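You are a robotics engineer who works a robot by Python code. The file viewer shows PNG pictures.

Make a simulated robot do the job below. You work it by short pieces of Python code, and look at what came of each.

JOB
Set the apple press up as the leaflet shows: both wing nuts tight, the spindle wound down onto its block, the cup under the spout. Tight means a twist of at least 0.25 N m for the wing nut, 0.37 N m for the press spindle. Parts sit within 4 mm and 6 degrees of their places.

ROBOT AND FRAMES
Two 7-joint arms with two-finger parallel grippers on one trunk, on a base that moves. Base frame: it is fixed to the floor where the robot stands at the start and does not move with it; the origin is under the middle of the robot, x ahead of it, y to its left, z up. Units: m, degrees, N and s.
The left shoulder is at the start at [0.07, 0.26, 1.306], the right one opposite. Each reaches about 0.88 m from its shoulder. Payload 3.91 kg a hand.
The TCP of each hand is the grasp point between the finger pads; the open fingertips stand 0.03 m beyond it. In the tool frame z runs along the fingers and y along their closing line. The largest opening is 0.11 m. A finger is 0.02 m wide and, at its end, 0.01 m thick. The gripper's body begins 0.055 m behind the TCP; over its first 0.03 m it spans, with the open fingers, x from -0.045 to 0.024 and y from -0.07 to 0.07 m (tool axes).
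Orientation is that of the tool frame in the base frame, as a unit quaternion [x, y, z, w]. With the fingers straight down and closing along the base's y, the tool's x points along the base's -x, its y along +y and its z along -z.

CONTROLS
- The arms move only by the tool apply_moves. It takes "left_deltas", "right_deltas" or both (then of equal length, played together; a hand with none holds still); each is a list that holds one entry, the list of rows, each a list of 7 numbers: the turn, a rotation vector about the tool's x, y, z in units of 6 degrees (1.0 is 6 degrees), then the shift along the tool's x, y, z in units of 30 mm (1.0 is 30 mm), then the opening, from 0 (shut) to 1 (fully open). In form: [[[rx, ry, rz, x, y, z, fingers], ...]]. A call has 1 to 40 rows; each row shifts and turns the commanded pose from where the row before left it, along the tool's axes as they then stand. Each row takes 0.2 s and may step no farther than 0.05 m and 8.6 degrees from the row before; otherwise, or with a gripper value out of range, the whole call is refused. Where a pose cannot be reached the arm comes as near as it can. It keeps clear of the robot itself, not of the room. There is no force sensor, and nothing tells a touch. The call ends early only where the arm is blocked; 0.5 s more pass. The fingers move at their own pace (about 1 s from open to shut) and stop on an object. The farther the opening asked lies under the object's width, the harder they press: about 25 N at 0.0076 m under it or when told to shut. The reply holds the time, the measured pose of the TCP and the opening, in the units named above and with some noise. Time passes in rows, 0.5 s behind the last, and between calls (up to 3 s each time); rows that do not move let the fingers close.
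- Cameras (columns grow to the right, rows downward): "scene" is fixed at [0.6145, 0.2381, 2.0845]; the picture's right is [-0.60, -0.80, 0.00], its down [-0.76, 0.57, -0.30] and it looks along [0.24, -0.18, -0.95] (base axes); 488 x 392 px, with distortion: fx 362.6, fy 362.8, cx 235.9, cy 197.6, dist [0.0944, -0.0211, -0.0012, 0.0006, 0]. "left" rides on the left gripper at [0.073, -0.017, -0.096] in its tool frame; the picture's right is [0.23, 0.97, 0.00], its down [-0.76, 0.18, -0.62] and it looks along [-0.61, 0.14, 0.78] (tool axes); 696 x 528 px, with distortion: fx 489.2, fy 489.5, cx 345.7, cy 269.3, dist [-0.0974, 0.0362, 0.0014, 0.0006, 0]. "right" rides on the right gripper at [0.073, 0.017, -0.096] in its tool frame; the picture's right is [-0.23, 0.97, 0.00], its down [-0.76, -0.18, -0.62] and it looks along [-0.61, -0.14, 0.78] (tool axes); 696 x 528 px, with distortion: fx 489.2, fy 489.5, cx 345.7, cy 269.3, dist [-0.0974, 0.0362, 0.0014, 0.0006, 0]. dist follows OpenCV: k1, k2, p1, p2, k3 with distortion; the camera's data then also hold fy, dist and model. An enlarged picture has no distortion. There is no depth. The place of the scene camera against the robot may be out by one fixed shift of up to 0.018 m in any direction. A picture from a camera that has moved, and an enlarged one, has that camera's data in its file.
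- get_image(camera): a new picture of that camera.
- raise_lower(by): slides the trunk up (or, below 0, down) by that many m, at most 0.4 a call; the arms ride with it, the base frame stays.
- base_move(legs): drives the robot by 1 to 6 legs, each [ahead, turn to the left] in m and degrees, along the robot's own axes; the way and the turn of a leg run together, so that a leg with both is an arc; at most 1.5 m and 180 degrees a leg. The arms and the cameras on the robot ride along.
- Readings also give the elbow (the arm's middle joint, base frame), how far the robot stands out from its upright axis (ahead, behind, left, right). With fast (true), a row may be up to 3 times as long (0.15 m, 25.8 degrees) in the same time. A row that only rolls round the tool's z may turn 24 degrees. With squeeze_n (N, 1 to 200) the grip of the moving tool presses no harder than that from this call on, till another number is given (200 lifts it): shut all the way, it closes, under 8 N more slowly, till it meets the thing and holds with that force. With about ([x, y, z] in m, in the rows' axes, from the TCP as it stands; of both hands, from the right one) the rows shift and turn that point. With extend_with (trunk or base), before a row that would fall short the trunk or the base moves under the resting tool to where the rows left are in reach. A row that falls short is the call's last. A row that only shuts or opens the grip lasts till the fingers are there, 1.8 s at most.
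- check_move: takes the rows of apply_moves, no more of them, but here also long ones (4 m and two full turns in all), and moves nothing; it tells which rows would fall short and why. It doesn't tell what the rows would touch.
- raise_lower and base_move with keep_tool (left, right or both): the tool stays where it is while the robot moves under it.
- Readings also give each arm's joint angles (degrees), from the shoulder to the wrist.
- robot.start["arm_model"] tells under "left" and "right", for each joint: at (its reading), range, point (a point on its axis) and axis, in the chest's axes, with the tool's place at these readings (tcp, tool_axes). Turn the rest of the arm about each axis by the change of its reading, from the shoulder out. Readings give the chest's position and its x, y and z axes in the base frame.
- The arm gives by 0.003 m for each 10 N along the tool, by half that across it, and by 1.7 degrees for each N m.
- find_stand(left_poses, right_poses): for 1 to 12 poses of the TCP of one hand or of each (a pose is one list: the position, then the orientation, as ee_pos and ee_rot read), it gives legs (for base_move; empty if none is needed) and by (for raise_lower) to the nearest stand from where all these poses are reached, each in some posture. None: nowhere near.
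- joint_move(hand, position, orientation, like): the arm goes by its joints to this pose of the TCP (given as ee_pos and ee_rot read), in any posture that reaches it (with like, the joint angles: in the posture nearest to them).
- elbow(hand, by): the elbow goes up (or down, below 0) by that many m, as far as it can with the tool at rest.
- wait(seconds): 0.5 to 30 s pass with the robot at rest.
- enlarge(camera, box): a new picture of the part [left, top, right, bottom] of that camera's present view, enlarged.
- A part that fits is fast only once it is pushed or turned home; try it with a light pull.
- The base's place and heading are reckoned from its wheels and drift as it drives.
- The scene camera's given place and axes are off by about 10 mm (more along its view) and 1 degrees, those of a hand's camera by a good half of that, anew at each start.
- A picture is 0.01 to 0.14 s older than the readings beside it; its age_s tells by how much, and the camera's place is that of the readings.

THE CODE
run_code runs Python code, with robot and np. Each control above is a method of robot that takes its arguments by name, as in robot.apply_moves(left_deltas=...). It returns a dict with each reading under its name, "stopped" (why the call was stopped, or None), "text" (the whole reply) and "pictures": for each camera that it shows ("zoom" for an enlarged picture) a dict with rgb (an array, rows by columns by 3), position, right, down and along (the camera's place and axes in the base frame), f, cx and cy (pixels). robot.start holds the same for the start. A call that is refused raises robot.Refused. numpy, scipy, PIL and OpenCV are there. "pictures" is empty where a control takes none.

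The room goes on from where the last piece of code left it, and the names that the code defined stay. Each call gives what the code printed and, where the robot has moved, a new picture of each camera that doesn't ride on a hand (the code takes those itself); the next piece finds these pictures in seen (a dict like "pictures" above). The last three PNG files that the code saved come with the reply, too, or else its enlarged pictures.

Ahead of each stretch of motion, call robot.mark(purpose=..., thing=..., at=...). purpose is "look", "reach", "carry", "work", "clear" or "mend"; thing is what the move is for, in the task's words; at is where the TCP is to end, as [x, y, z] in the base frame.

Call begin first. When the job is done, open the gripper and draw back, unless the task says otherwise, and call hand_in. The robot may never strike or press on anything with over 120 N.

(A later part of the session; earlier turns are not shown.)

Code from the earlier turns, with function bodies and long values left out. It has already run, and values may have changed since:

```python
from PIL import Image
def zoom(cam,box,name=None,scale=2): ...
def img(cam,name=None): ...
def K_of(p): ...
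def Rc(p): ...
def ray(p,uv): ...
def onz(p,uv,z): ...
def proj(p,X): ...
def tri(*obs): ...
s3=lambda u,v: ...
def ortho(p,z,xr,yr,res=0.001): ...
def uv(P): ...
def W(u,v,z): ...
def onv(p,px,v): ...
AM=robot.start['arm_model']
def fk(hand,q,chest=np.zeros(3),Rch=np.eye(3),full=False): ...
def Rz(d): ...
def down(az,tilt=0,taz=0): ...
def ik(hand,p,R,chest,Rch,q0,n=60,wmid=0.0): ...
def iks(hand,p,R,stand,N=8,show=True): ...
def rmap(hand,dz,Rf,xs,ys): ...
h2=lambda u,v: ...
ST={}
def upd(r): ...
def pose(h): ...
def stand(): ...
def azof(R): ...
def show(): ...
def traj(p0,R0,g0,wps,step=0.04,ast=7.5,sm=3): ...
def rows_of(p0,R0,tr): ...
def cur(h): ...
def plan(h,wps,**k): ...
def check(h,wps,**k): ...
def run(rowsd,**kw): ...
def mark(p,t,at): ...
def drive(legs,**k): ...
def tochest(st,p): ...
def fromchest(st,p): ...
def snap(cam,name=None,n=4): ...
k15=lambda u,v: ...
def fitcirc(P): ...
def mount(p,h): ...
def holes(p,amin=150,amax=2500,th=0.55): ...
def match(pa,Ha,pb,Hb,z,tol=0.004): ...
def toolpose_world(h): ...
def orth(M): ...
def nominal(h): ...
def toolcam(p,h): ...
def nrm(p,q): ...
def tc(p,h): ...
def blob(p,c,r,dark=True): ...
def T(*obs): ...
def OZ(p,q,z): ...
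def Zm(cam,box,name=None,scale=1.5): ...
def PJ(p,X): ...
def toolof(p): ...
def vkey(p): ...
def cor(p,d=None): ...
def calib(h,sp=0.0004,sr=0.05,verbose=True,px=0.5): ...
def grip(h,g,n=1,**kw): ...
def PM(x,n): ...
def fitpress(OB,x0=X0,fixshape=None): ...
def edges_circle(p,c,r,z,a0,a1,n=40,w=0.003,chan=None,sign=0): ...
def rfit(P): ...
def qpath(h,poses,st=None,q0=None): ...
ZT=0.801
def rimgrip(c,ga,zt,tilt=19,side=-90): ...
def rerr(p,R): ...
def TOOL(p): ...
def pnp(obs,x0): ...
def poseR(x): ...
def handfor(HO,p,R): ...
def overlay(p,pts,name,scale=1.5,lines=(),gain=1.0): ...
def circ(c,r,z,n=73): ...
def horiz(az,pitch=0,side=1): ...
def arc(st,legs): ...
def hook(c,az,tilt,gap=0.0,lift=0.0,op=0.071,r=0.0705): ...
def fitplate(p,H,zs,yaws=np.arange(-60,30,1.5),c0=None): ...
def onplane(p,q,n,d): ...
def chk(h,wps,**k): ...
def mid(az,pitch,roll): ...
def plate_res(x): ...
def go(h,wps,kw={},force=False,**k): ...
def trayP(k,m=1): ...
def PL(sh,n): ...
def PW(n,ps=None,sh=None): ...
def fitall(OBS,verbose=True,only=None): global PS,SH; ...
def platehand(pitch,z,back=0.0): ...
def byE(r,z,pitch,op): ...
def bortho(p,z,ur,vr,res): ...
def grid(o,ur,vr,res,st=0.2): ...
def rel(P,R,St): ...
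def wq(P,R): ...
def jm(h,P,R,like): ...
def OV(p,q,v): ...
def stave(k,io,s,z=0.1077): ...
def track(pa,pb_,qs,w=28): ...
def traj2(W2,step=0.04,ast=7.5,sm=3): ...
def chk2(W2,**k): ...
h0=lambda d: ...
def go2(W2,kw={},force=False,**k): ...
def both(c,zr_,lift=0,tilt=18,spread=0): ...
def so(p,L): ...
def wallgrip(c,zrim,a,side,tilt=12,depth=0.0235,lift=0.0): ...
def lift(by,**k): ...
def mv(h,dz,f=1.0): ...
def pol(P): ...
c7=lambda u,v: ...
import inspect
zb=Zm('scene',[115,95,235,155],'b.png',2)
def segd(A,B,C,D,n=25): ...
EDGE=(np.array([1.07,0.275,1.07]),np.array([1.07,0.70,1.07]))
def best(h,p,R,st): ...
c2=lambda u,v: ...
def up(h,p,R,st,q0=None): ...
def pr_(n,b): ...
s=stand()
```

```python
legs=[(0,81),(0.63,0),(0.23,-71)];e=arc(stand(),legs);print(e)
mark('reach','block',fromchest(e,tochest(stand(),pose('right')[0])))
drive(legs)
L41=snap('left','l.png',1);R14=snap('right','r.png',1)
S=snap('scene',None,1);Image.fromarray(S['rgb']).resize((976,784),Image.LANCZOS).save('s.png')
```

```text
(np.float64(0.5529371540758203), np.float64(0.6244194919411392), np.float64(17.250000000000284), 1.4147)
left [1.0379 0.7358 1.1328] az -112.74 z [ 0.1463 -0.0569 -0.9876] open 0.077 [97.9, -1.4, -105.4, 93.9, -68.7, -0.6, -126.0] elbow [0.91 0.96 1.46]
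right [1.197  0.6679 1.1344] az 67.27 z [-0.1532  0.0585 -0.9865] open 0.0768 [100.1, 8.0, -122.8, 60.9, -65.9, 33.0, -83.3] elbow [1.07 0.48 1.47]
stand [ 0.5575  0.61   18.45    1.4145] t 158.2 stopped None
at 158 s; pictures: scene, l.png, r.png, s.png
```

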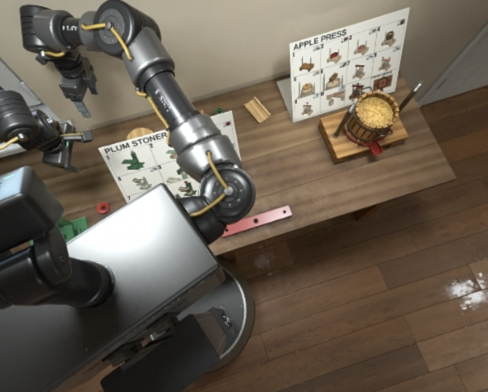

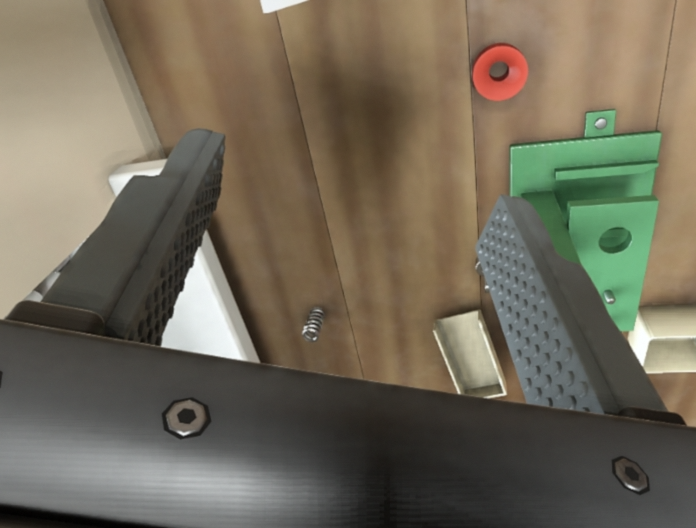

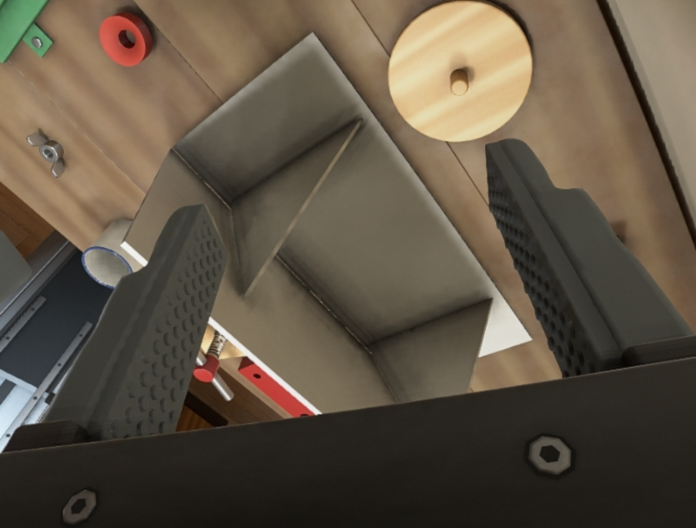

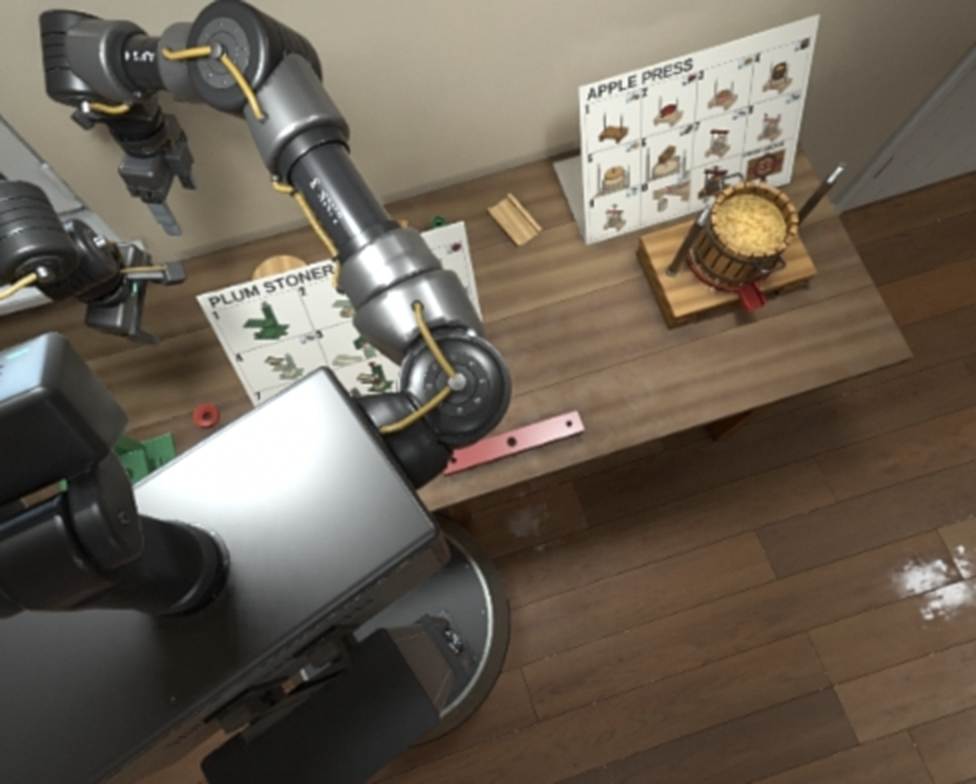

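```python
print('ring L',OZ(L41,(499,71),0.812),'ring R',OZ(R14,(126,39),0.812),'tri',T((L41,(499,71)),(R14,(126,39))),'scene',OZ(S,h2(205,415),0.812))
print('screw L',OZ(L41,(601,123),0.806),'R',OZ(R14,(37,44),0.806),T((L41,(601,123)),(R14,(37,44))),'scene',OZ(S,h2(187,470),0.806))
print('nut1',OZ(R14,(49,152),0.814),OZ(S,h2(236,508),0.814))
print('knob',OZ(R14,(459,87),0.84),'lid c',OZ(R14,(460,72),0.813))
print('foot corners',OZ(R14,(313,33),ZT),OZ(R14,(531,340),ZT))
zl14=Zm('right',[370,0,560,145],'a.png',1.5)
zs1=Zm('scene',[285,55,405,125],'b.png',2)
zs2=Zm('scene',[310,70,430,170],'c.png',2)
```

```text
ring L [0.9772 0.778  0.812 ] ring R [0.974 0.778 0.812] tri (array([0.9776, 0.777 , 0.8172]), [0.0003, 0.0003]) scene [0.9614 0.7895 0.812 ]
screw L [0.8932 0.8303 0.806 ] R [0.8912 0.8293 0.806 ] (array([0.8944, 0.8286, 0.8099]), [0.0003, 0.0003]) scene [0.8731 0.8402 0.806 ]
nut1 [0.8055 0.7573 0.814 ] [0.7793 0.7696 0.814 ]
knob [1.1945 0.5951 0.84  ] lid c [1.197  0.5967 0.813 ]
foot corners [1.1106 0.6858 0.801 ] [1.1195 0.2656 0.801 ]
at 158 s; pictures: a.png, b.png, c.png
```

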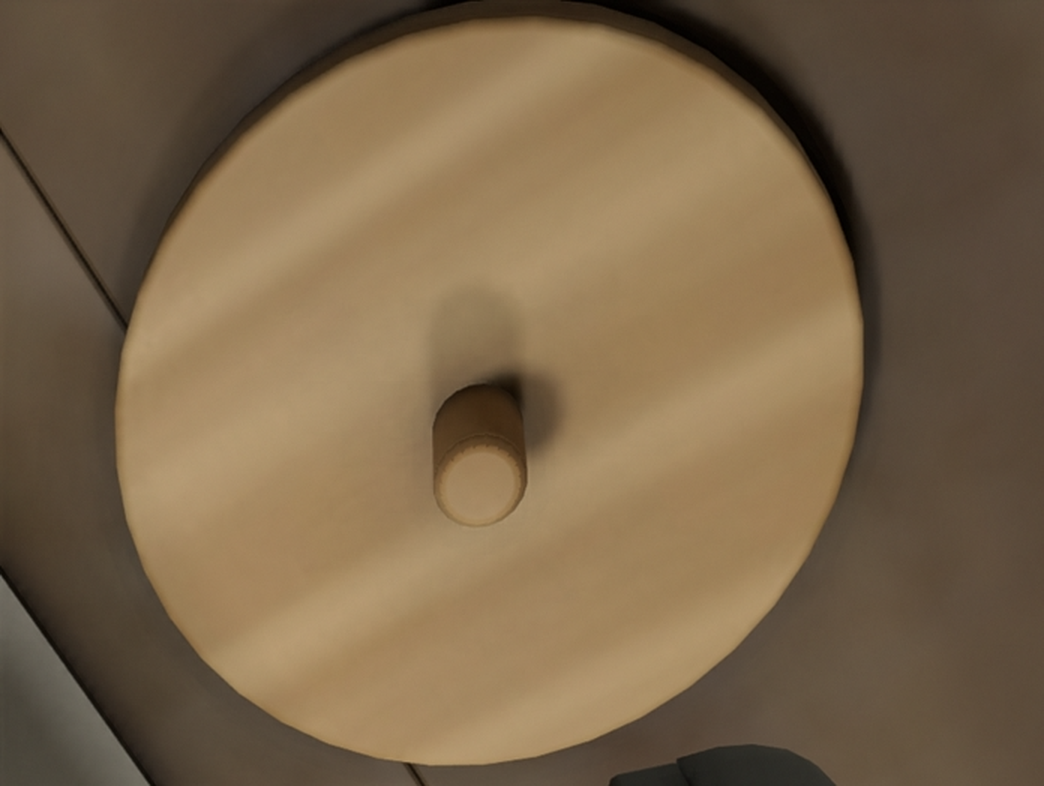

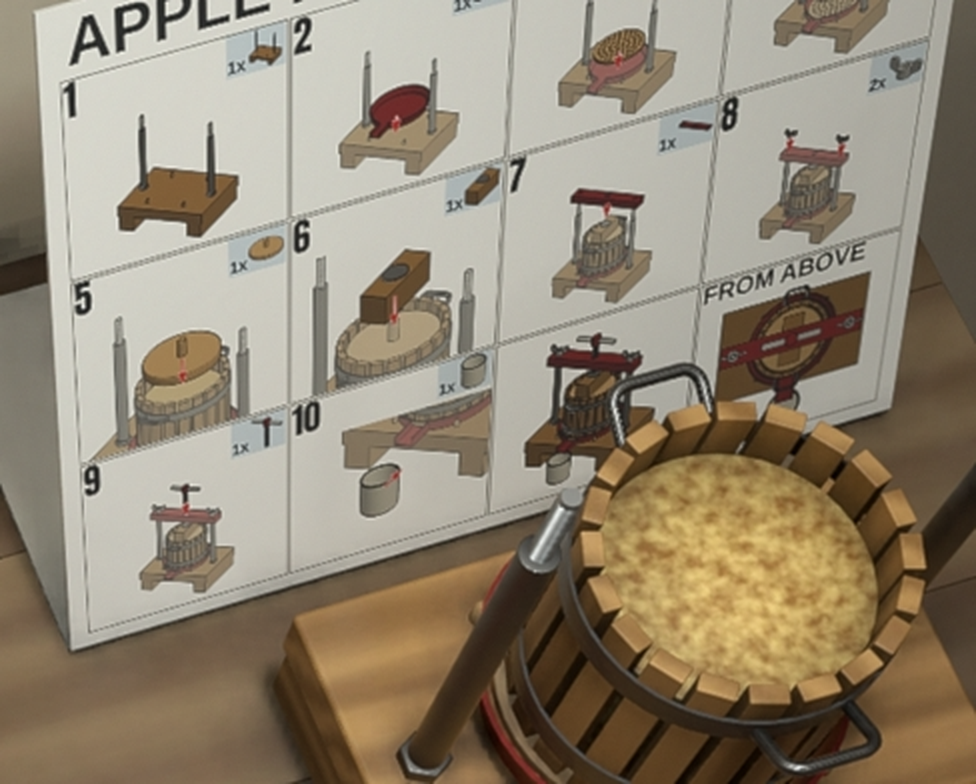

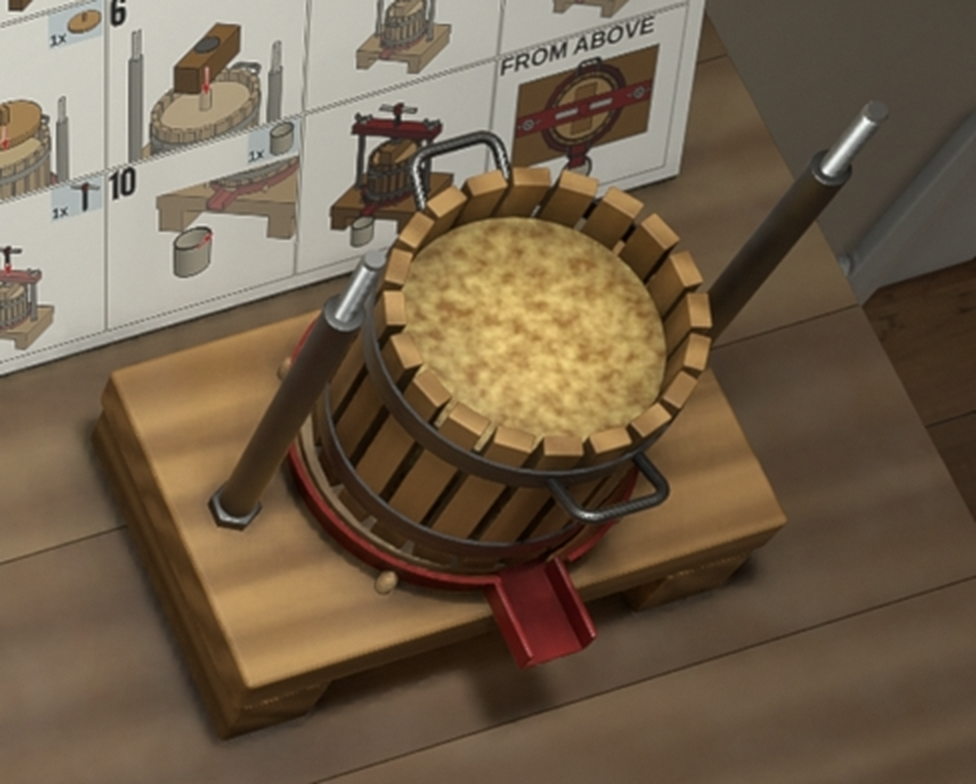

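```python
print('back edge',[OZ(R14,q,ZT).round(3) for q in [(597,0),(640,100),(696,232)]],[OZ(L41,q,ZT).round(3) for q in [(98,0),(160,147)]])
print('sill',OZ(L41,(109,178),0.89),OZ(L41,(165,172),0.89))
print('leaflet top corner',OZ(R14,(121,245),1.07),OZ(R14,(315,414),1.07), 'bottom',OZ(R14,(173,148),ZT))
o,d=ray(cor(R14),(121,245));print([(z,(o+d*(z-o[2])/d[2]).round(3)) for z in (1.04,1.05,1.06,1.07,1.08)])
print(T((R14,(121,245)),(S,h2(197,297))))
W=[((1.20,0.50,1.125),down(25),0.68),((1.20,0.365,1.03),down(-20),0.65)]
print(chk('right',W))
qpath('right',[w[:2] for w in W]+[((1.2,0.355,0.84),down(-20))])
```

```text
back edge [array([1.306, 0.588, 0.801]), array([1.31 , 0.496, 0.801]), array([1.317, 0.34 , 0.801])] [array([1.31 , 0.675, 0.801]), array([1.303, 0.814, 0.801])]
sill [1.3019 0.8055 0.89  ] [1.2468 0.8058 0.89  ]
leaflet top corner [1.0764 0.6873 1.07  ] [1.0788 0.5512 1.07  ] bottom [0.9214 0.6808 0.801 ]
[(1.04, array([1.041, 0.681, 1.04 ])), (1.05, array([1.053, 0.683, 1.05 ])), (1.06, array([1.065, 0.685, 1.06 ])), (1.07, array([1.076, 0.687, 1.07 ])), (1.08, array([1.088, 0.689, 1.08 ]))]
(array([1.0586, 0.6888, 1.0565]), [0.0047, 0.0047])
(14, 'every row is in reach')
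[1.2   0.5   1.125] e 0.0000 [ 101.   34. -116.   87.  -71.   10.  -44.] elb [1.08 0.31 1.46] j5 [1.19 0.5  1.39]
[1.2   0.365 1.03 ] e 0.0000 [  86.   50. -109.   83.  -68.    0.  -18.] elb [1.04 0.21 1.39] j5 [1.2  0.37 1.3 ]
[1.2   0.355 0.84 ] e 0.0000 [  60.   37. -101.   50.  -52.   -0.  -36.] elb [1.03 0.28 1.25] j5 [1.2  0.35 1.11]
at 158 s; pictures: scene
```

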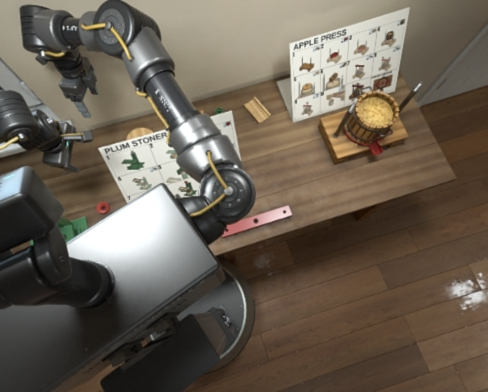

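```python
W=[((1.20,0.50,1.125),down(25),0.68),((1.20,0.365,1.04),down(-15),0.65),((1.20,0.357,0.99),down(-19),0.65)]
mark('reach','block',W[-1][0]);go('right',W);show()
R15=snap('right','r.png',1)
```

```text
err mm [ 1.4 -1.  -0.7] deg [-0.    0.11  0.24] open 0.0723
left [1.0383 0.7356 1.1327] az -112.74 z [ 0.1463 -0.0569 -0.9876] open 0.077 [97.8, -1.4, -105.5, 93.8, -68.6, -0.7, -126.0] elbow [0.91 0.96 1.46]
right [1.2014 0.356  0.9893] az -18.76 z [-0.002 -0.    -1.   ] open 0.0723 [83.9, 48.3, -115.2, 80.0, -60.0, 1.0, -19.6] elbow [1.05 0.22 1.37]
stand [ 0.5575  0.61   18.45    1.4159] t 161.7 stopped None
at 162 s; pictures: scene, r.png
```

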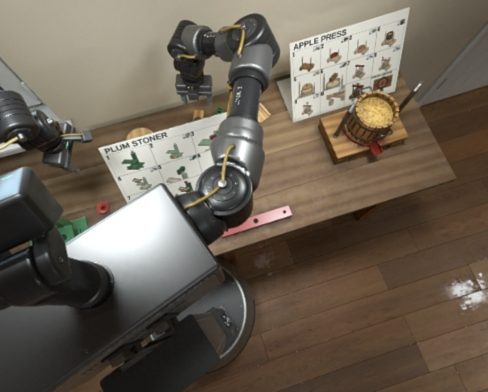

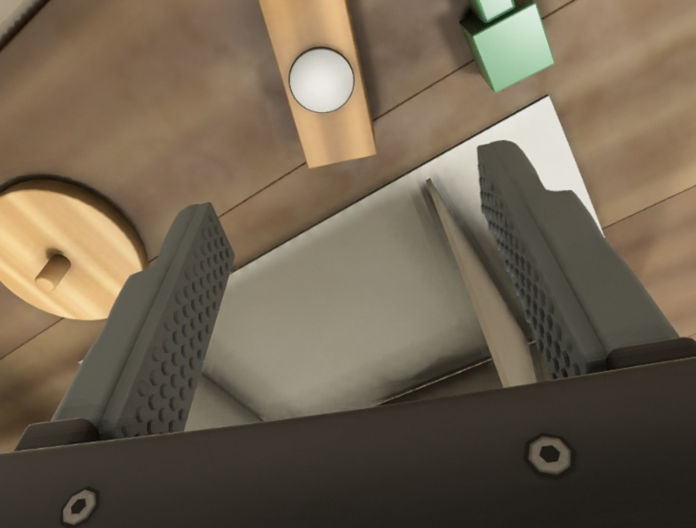

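```python
zb15=Zm('right',[200,0,440,182],'a.png',1.5);zl15=Zm('right',[0,170,205,326],'b.png',1.5)
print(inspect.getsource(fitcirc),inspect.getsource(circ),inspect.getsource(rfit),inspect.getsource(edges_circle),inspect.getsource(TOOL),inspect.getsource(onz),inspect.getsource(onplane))
```

```text
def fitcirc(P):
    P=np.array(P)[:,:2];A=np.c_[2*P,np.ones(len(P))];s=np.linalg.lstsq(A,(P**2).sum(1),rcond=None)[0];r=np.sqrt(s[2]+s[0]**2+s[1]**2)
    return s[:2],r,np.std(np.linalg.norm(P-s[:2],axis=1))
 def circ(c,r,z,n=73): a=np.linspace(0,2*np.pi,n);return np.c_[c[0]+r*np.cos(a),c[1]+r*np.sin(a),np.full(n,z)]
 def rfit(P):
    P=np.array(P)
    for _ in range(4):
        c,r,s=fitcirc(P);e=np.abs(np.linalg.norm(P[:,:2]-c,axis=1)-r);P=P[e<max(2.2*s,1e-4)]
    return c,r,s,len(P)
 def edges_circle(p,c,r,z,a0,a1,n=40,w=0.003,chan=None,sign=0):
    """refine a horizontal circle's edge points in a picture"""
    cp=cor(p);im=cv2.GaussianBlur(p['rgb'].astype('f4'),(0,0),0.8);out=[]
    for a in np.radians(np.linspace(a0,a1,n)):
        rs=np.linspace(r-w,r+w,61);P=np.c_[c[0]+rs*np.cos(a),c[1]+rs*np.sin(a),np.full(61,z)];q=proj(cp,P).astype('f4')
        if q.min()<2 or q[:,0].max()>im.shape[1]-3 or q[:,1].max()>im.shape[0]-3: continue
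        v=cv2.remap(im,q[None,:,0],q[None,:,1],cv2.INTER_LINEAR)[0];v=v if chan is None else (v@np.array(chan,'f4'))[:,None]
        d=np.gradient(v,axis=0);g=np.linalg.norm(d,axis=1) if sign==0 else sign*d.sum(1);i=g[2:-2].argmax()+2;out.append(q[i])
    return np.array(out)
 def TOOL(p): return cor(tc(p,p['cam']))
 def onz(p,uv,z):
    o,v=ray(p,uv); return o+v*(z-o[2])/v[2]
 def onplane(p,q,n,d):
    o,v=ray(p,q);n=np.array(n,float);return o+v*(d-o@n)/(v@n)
at 162 s; pictures: a.png, b.png
```

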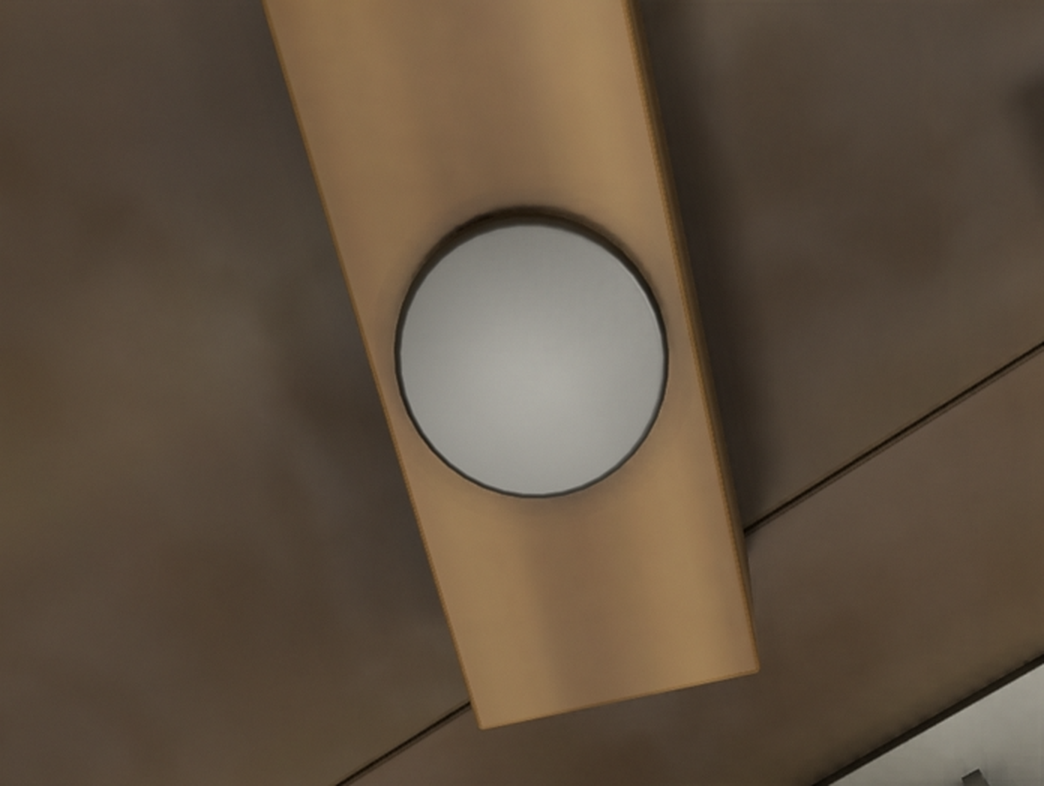

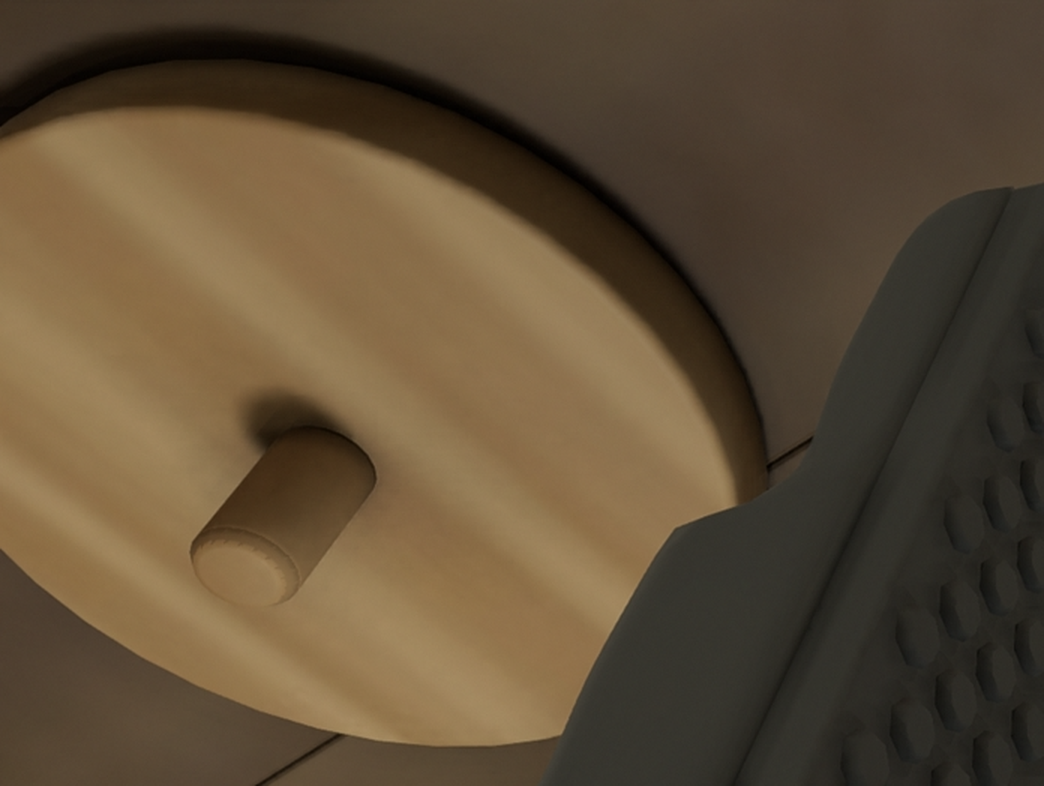

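```python
kt,e=T((zl14,k15(480,487)),(zl15,k15(241,571)));print('knob top',kt,e)
kb,e=T((zl14,k15(478,429)),(zl15,k15(322,467)));print('knob foot',kb,e)
rimA=[(118,420),(125,335),(160,250),(230,150),(330,65),(440,22),(530,15),(640,35),(730,80),(800,160),(850,260),(862,340),(850,460),(800,570),(720,660),(620,725),(470,765),(350,748),(240,690),(160,600),(128,520)]
rimB=[(30,122),(130,104),(250,112),(370,143),(480,195),(580,265),(660,345),(715,430),(737,500),(480,746),(350,735),(200,690),(80,617),(10,558)]
for z in (0.811,0.813,0.815,0.817,0.819):
    print(z,fitcirc([OZ(zl14,k15(*q),z) for q in rimA]),fitcirc([OZ(zl15,k15(*q),z) for q in rimB]))
bot=[(100,70),(210,58),(330,70),(450,108),(560,168),(660,250),(730,340),(765,430)]
print('bottom',fitcirc([OZ(zl15,k15(*q),ZT) for q in bot]))
for z in (0.835,0.84,0.845,0.85):
    A=[OZ(zb15,k15(*q),z) for q in [(264,0),(481,728),(758,670),(627,0)]];pc=fitcirc([OZ(zb15,k15(*q),z+0.002) for q in [(400,355),(533,223),(666,357),(535,495),(440,262),(626,260),(630,453),(438,452)]])
    dl=A[0]-A[1];dr=A[3]-A[2]
    print(z,'w',np.linalg.norm(A[1]-A[2]).round(4),'az',np.degrees(np.arctan2(dl[1],dl[0])).round(1),np.degrees(np.arctan2(dr[1],dr[0])).round(1),'plate',pc,'half',np.linalg.norm((A[1]+A[2])[:2]/2-pc[0]).round(4),'scene w',np.linalg.norm(OZ(zb,c2(640,268),z)-OZ(zb,c2(720,271),z)).round(4))
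print('side bottom',OZ(zb15,k15(637,0),ZT),OZ(zb15,k15(745,535),ZT))
```

```text
knob top [1.1938 0.5937 0.8386] [0.0002, 0.0002]
knob foot [1.194  0.5941 0.8152] [0.0005, 0.0005]
0.811 (array([1.1941, 0.5935]), np.float64(0.05741168971802605), np.float64(0.0002840813550462554)) (array([1.193 , 0.5969]), np.float64(0.057638470754932156), np.float64(0.00026393712241763306))
0.813 (array([1.1944, 0.5941]), np.float64(0.05712926564908778), np.float64(0.00028268387985274263)) (array([1.1935, 0.5948]), np.float64(0.05720434641087704), np.float64(0.00026194918747356725))
0.815 (array([1.1946, 0.5947]), np.float64(0.05684684158016972), np.float64(0.0002812864046592229)) (array([1.194 , 0.5927]), np.float64(0.05677022206685541), np.float64(0.00025996125252948887))
0.817 (array([1.1949, 0.5953]), np.float64(0.056564417511255), np.float64(0.0002798889294657271)) (array([1.1944, 0.5906]), np.float64(0.05633609772280353), np.float64(0.00025797331758539477))
0.819 (array([1.1952, 0.5959]), np.float64(0.05628199344232987), np.float64(0.00027849145427222315)) (array([1.1949, 0.5886]), np.float64(0.05590197337877578), np.float64(0.0002559853826413588))
bottom (array([1.1932, 0.594 ]), np.float64(0.0575550616183741), np.float64(0.00013428173977675216))
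0.835 w 0.0372 az -19.3 -19.6 plate (array([1.2022, 0.3683]), np.float64(0.015473091275698006), np.float64(0.0001625263087222349)) half 0.0444 scene w 0.038
0.84 w 0.0364 az -19.3 -19.6 plate (array([1.2033, 0.3673]), np.float64(0.015150114815287724), np.float64(0.00015913382747880295)) half 0.0435 scene w 0.0379
0.845 w 0.0357 az -19.3 -19.6 plate (array([1.2045, 0.3662]), np.float64(0.014827138354732268), np.float64(0.0001557413462353673)) half 0.0426 scene w 0.0377
0.85 w 0.0349 az -19.3 -19.6 plate (array([1.2057, 0.3652]), np.float64(0.014504161894268798), np.float64(0.000152348864991972)) half 0.0417 scene w 0.0376
side bottom [1.2229 0.3412 0.801 ] [1.1584 0.3634 0.801 ]
at 162 s; pictures: none, as the robot has not moved
```

```python
b0=OZ(R15,(461,22),ZT);print(b0,[(z,OZ(R15,(469,37),z).round(3)) for z in (0.82,0.83,0.84,0.86)],[OZ(R15,q,0.835).round(3) for q in [(495,92),(553,64)]])
BK=np.array([1.2038,0.3668]);RBK=down(-19.4)
W=[((*BK,0.90),RBK,0.58),((*BK,0.843),RBK,0.55,0.025)]
print(chk('right',W))
```

```text
[1.1818 0.2963 0.801 ] [(0.82, array([1.179, 0.297, 0.82 ])), (0.83, array([1.182, 0.298, 0.83 ])), (0.84, array([1.185, 0.299, 0.84 ])), (0.86, array([1.191, 0.301, 0.86 ]))] [array([1.152, 0.298, 0.835]), array([1.151, 0.269, 0.835])]
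(7, 'every row is in reach')
at 162 s; pictures: scene
```

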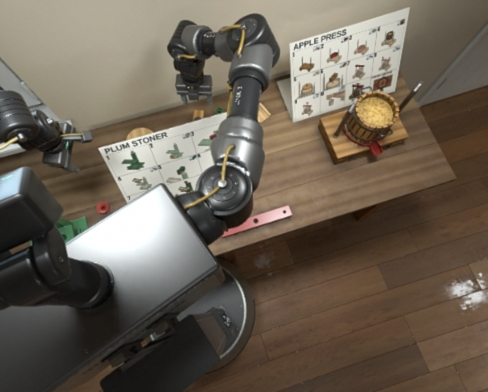

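```python
mark('reach','block',W[-1][0]);go('right',W);show()
R16=snap('right','r.png',1)
```

```text
err mm [ 0.6  0.2 -1.3] deg [-0.   -0.11  0.28] open 0.0614
left [1.0381 0.7356 1.1327] az -112.74 z [ 0.1463 -0.0569 -0.9876] open 0.077 [97.9, -1.4, -105.4, 93.9, -68.7, -0.5, -126.0] elbow [0.91 0.96 1.46]
right [1.2044 0.367  0.8417] az -19.12 z [ 0.002 -0.    -1.   ] open 0.0614 [66.5, 35.3, -118.3, 54.1, -44.6, 6.2, -25.5] elbow [1.05 0.29 1.27]
stand [ 0.5575  0.61   18.45    1.4142] t 163.6 stopped None
at 164 s; pictures: scene, r.png
```

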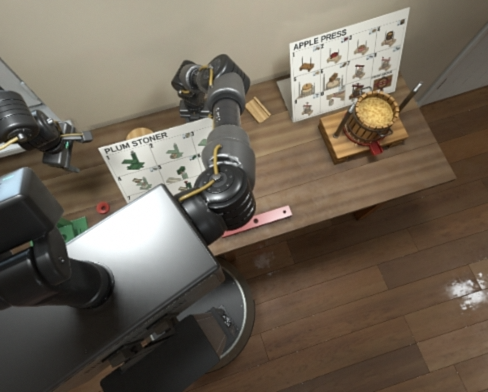

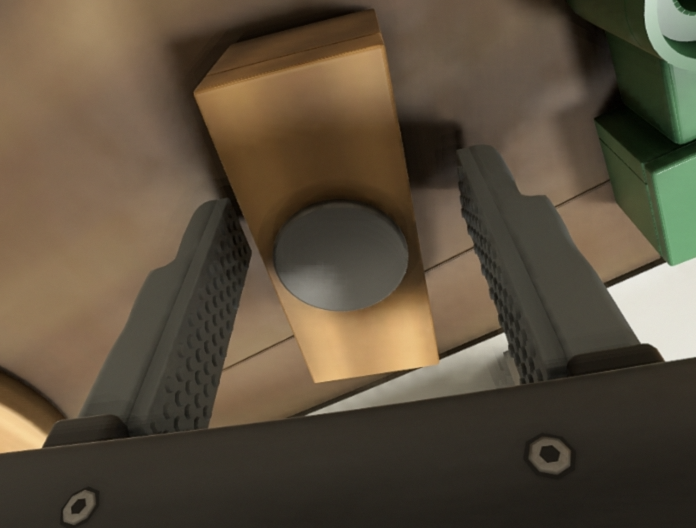

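```python
print(T((R16,(315,382.5)),(zb15,k15(481,728))),T((R16,(439,364)),(zb15,k15(758,670))))
print('bottom',OZ(R16,(231,44),ZT),OZ(R16,(374,9),ZT),'top',OZ(R16,(194,93),0.841),OZ(R16,(384,43),0.841))
grip('right',0.0);show()
R17=snap('right','r.png',1)
```

```text
(array([1.1659, 0.4007, 0.8339]), [0.0003, 0.0003]) (array([1.1539, 0.365 , 0.8346]), [0.0006, 0.0006])
bottom [1.2519 0.3688 0.801 ] [1.2396 0.3346 0.801 ] top [1.2519 0.3676 0.841 ] [1.2407 0.3341 0.841 ]
opening 0.0377
left [1.038  0.7355 1.1327] az -112.74 z [ 0.1463 -0.0569 -0.9876] open 0.077 [97.9, -1.4, -105.4, 93.9, -68.7, -0.5, -126.0] elbow [0.91 0.96 1.46]
right [1.2051 0.368  0.8431] az -19.12 z [ 0.002  0.002 -1.   ] open 0.0377 [66.5, 35.4, -118.3, 54.2, -44.6, 6.3, -25.6] elbow [1.05 0.29 1.27]
stand [ 0.5575  0.61   18.45    1.4142] t 164.6 stopped None
at 165 s; pictures: scene, r.png
```

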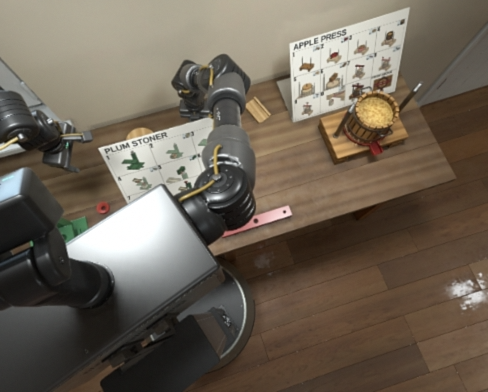

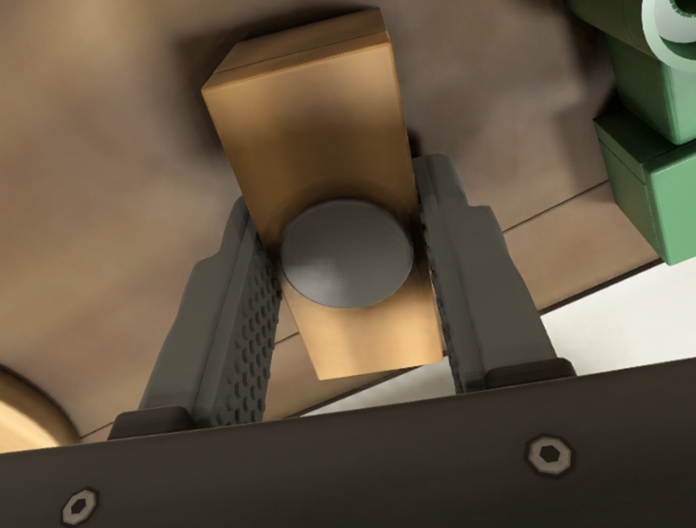

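```python
s=stand();St=(s[0],s[1],-28,s[3])
PL_,RL_=rel((1.194,0.594,1.135),down(-90),St);print(PL_,azof(RL_))
pl0,Rl0=cur('left')
W2={'right':[((*BK,0.88),RBK,0.0,0.02),((1.20,0.367,1.125),RBK,0.0),((1.15,0.48,1.16),down(10),0.0)],
    'left':[(pl0,Rl0,0.7),((pl0+PL_)/2+[0,0.05,0],down(-65),0.55),(PL_,RL_,0.45)]}
print(chk2(W2))
mark('carry','block',W2['right'][-1][0]);go2(W2);show()
R18=snap('right','r.png',1);L42=snap('left','l.png',1)
```

```text
[1.0076 1.0603 1.135 ] -43.55
(15, 'every row is in reach')
right err mm [ 0.4 -0.   2. ] deg [-0.17  0.19 -0.01] open 0.0377
left err mm [-1.4  1.4 -1.1] deg [-0.02 -0.11  0.08] open 0.0496
left [1.0063 1.0617 1.1339] az -43.47 z [ 0.002  -0.0004 -1.    ] open 0.0496 [101.9, 32.3, -115.3, 89.5, -71.1, 10.3, -95.6] elbow [0.79 1.15 1.47]
right [1.1504 0.48   1.162 ] az 9.99 z [-0.0034 -0.0029 -1.    ] open 0.0377 [108.4, 39.4, -118.4, 104.0, -70.8, 9.9, -18.5] elbow [1.06 0.27 1.49]
stand [ 0.5575  0.61   18.45    1.4138] t 168.7 stopped None
at 169 s; pictures: scene, r.png, l.png
```

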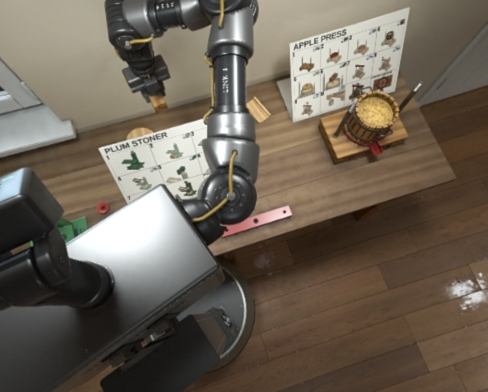

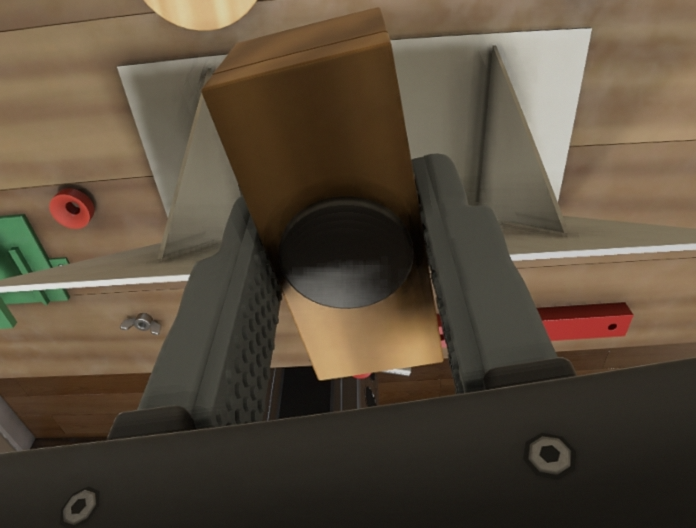

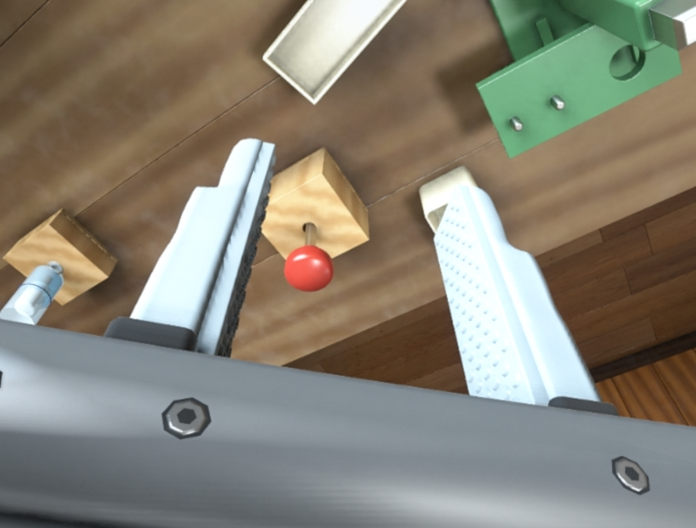

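```python
mark('reach','lid',(1.194,0.594,1.135))
drive([(0,-46.4)])
L43=snap('left','l.png',1)
```

```text
left [1.1979 0.5991 1.1355] az -89.66 z [-0.0012 -0.0016 -1.    ] open 0.0496 [101.9, 32.2, -115.3, 89.5, -71.2, 10.3, -95.5] elbow [1.12 0.81 1.47]
right [0.8767 0.0924 1.1605] az -36.13 z [-0.004   0.0006 -1.    ] open 0.0377 [108.3, 39.4, -118.3, 104.0, -70.9, 9.9, -18.5] elbow [0.66 0.01 1.5 ]
stand [  0.5602   0.6097 -27.65     1.414 ] t 171.3 stopped None
at 171 s; pictures: scene, l.png
```

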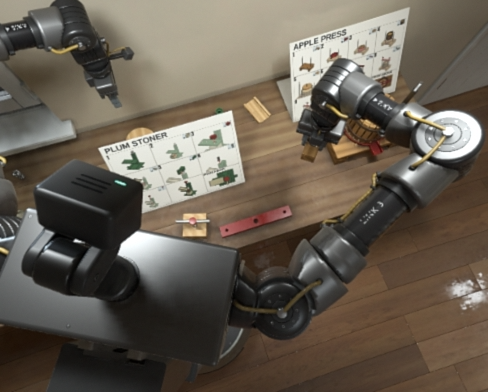

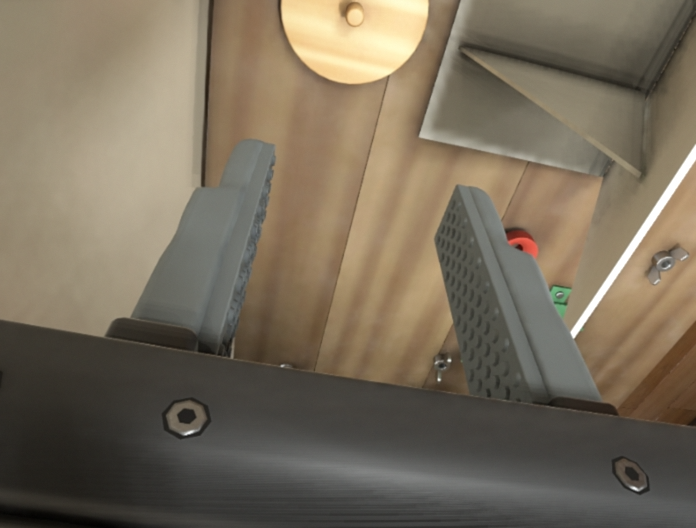

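```python
zn2_43=Zm('left',[385,325,501,413],'a.png',1.5);zn1_43=Zm('left',[580,220,696,308],'b.png',1.5)
kn=OZ(L43,(355,17),0.8386);print(kn,'nut2',OZ(L43,(441,363),0.814),'nut1',OZ(L43,(665,261),0.814),'screw',OZ(L43,(561,296),0.81))
RLD=down(-90);mark('reach','lid',(kn[0],kn[1],0.93));go('left',[((kn[0],kn[1],1.06),RLD,0.42),((kn[0],kn[1],0.93),RLD,0.4)]);show()
L44=snap('left','l.png',1)
```

```text
[1.1961 0.6004 0.8386] nut2 [0.9902 0.9693 0.814 ] nut1 [0.8058 0.7559 0.814 ] screw [0.8923 0.8326 0.81  ]
err mm [-1.7  0.   1.3] deg [0.07 0.09 0.09] open 0.0435
left [1.1944 0.6004 0.9313] az -89.91 z [-0.0016  0.0012 -1.    ] open 0.0435 [79.3, 25.7, -119.9, 70.4, -54.4, 1.7, -104.8] elbow [1.11 0.77 1.33]
right [0.8765 0.0919 1.1603] az -36.13 z [-0.004   0.0006 -1.    ] open 0.0377 [108.3, 39.5, -118.3, 104.0, -70.9, 9.9, -18.6] elbow [0.66 0.01 1.5 ]
stand [  0.5601   0.6097 -27.65     1.4139] t 174.0 stopped None
at 174 s; pictures: scene, a.png, b.png, l.png
```

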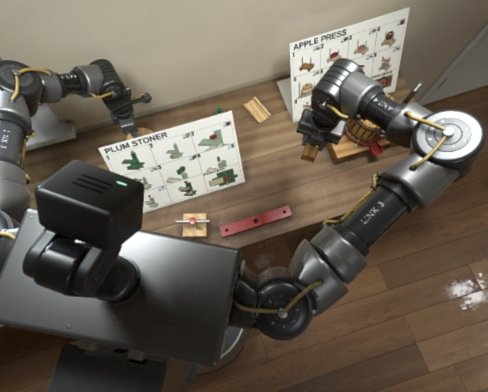

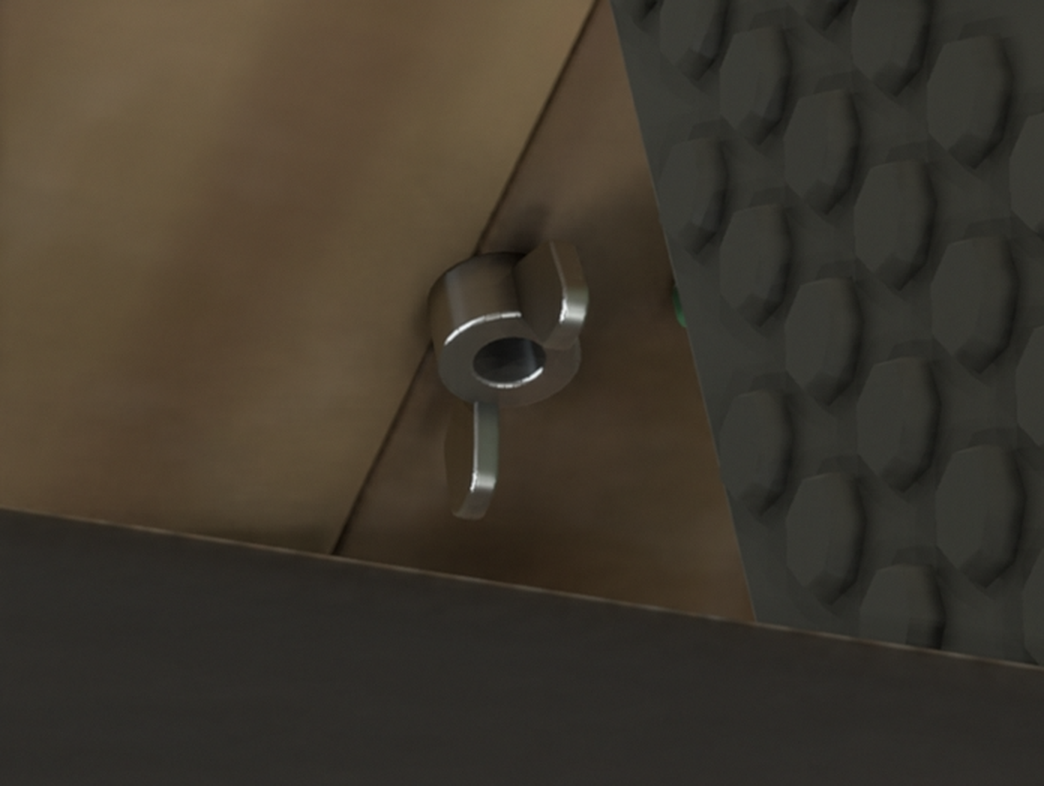

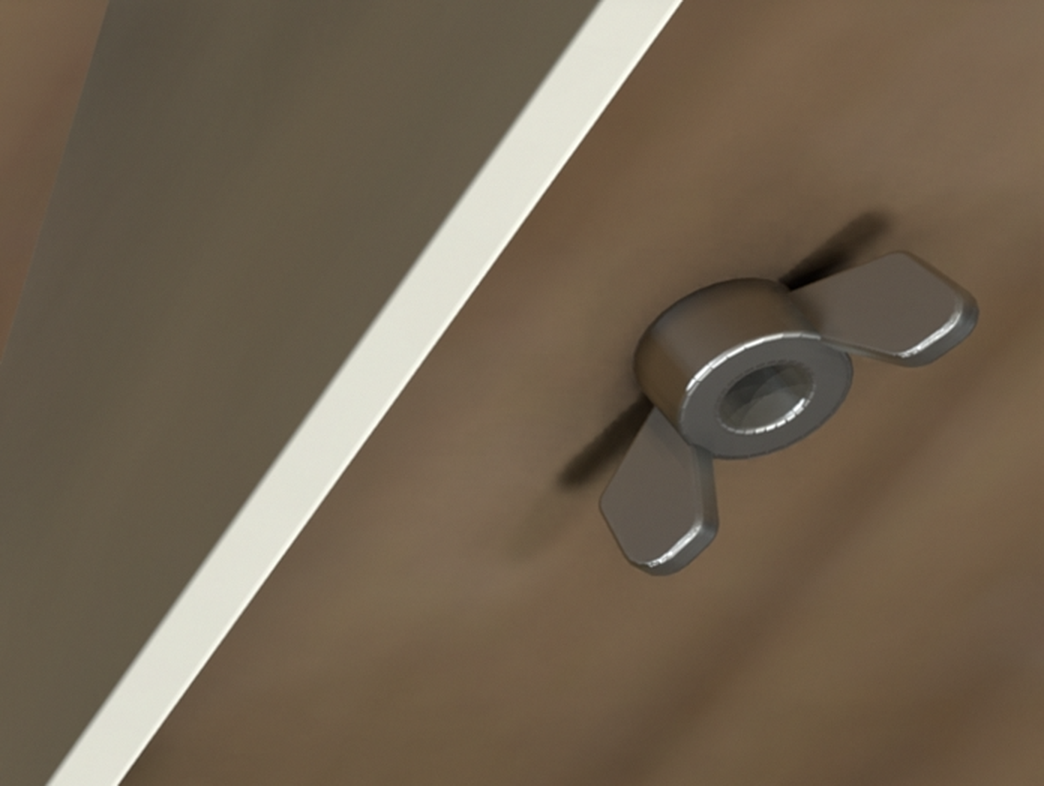

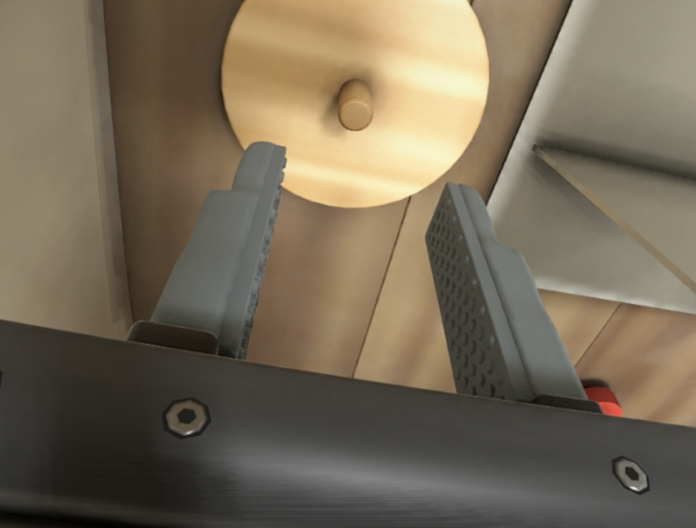

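```python
k2=OZ(L44,(356,115),0.8386);c=fitcirc([OZ(L44,q,0.814) for q in edges_circle(L44,k2,0.057,0.814,-30,210,w=0.004)]);print(k2,c)
pk=(k2[:2]+c[0])/2
mark('reach','lid',(*pk,0.847));go('left',[((*pk,0.875),RLD,0.36),((*pk,0.847),RLD,0.33,0.02)]);show()
L45=snap('left','l.png',1)
```

```text
[1.194  0.6009 0.8386] (array([1.1945, 0.6008]), np.float64(0.0571154460023264), np.float64(0.0009159802646508749))
err mm [-2. -0.  2.] deg [ 0.09 -0.07  0.09] open 0.0368
left [1.1922 0.6008 0.849 ] az -89.91 z [ 0.0012  0.0016 -1.    ] open 0.0368 [69.5, 19.6, -122.2, 54.4, -47.1, 4.5, -110.3] elbow [1.09 0.74 1.27]
right [0.8765 0.0918 1.1604] az -36.13 z [-0.004   0.0006 -1.    ] open 0.0377 [108.4, 39.5, -118.3, 104.0, -70.9, 9.9, -18.6] elbow [0.66 0.01 1.5 ]
stand [  0.5601   0.6097 -27.65     1.4139] t 175.4 stopped None
at 175 s; pictures: scene, l.png
```

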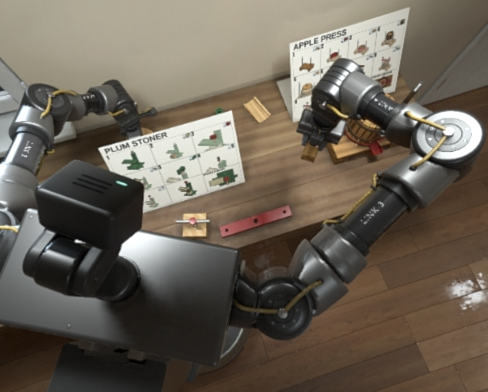

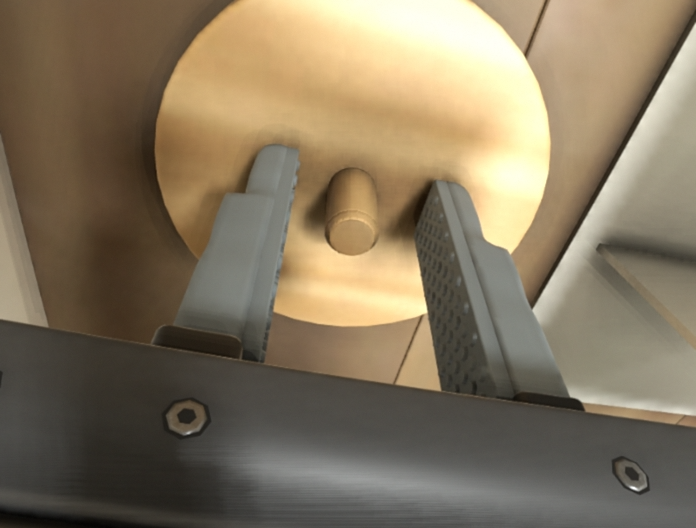

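```python
print(OZ(L45,(351,236),0.8386),onz(TOOL(L45),(351,236),0.849-0.8386))
grip('left',0.0)
L46=snap('left',None,1)
p,R=cur('left');mark('carry','lid',(p[0],p[1],0.90));go('left',[((p[0],p[1],0.90),R,0.0,0.02)]);show()
L47=snap('left','l.png',1)
```

```text
[1.1955 0.601  0.8386] [-0.0016 -0.0023  0.0104]
opening 0.0132
err mm [-1.  -1.   0.2] deg [ 0.09 -0.07 -0.01] open 0.0132
left [1.1933 0.5998 0.9002] az -90.01 z [ 0.0012  0.0016 -1.    ] open 0.0132 [75.7, 23.9, -120.3, 65.6, -51.9, 1.7, -106.7] elbow [1.1  0.76 1.31]
right [0.8766 0.092  1.1603] az -36.13 z [-0.004   0.0006 -1.    ] open 0.0377 [108.4, 39.5, -118.3, 104.0, -70.9, 9.9, -18.6] elbow [0.66 0.01 1.5 ]
stand [  0.5601   0.6097 -27.65     1.4139] t 177.7 stopped None
at 178 s; pictures: scene, l.png
```

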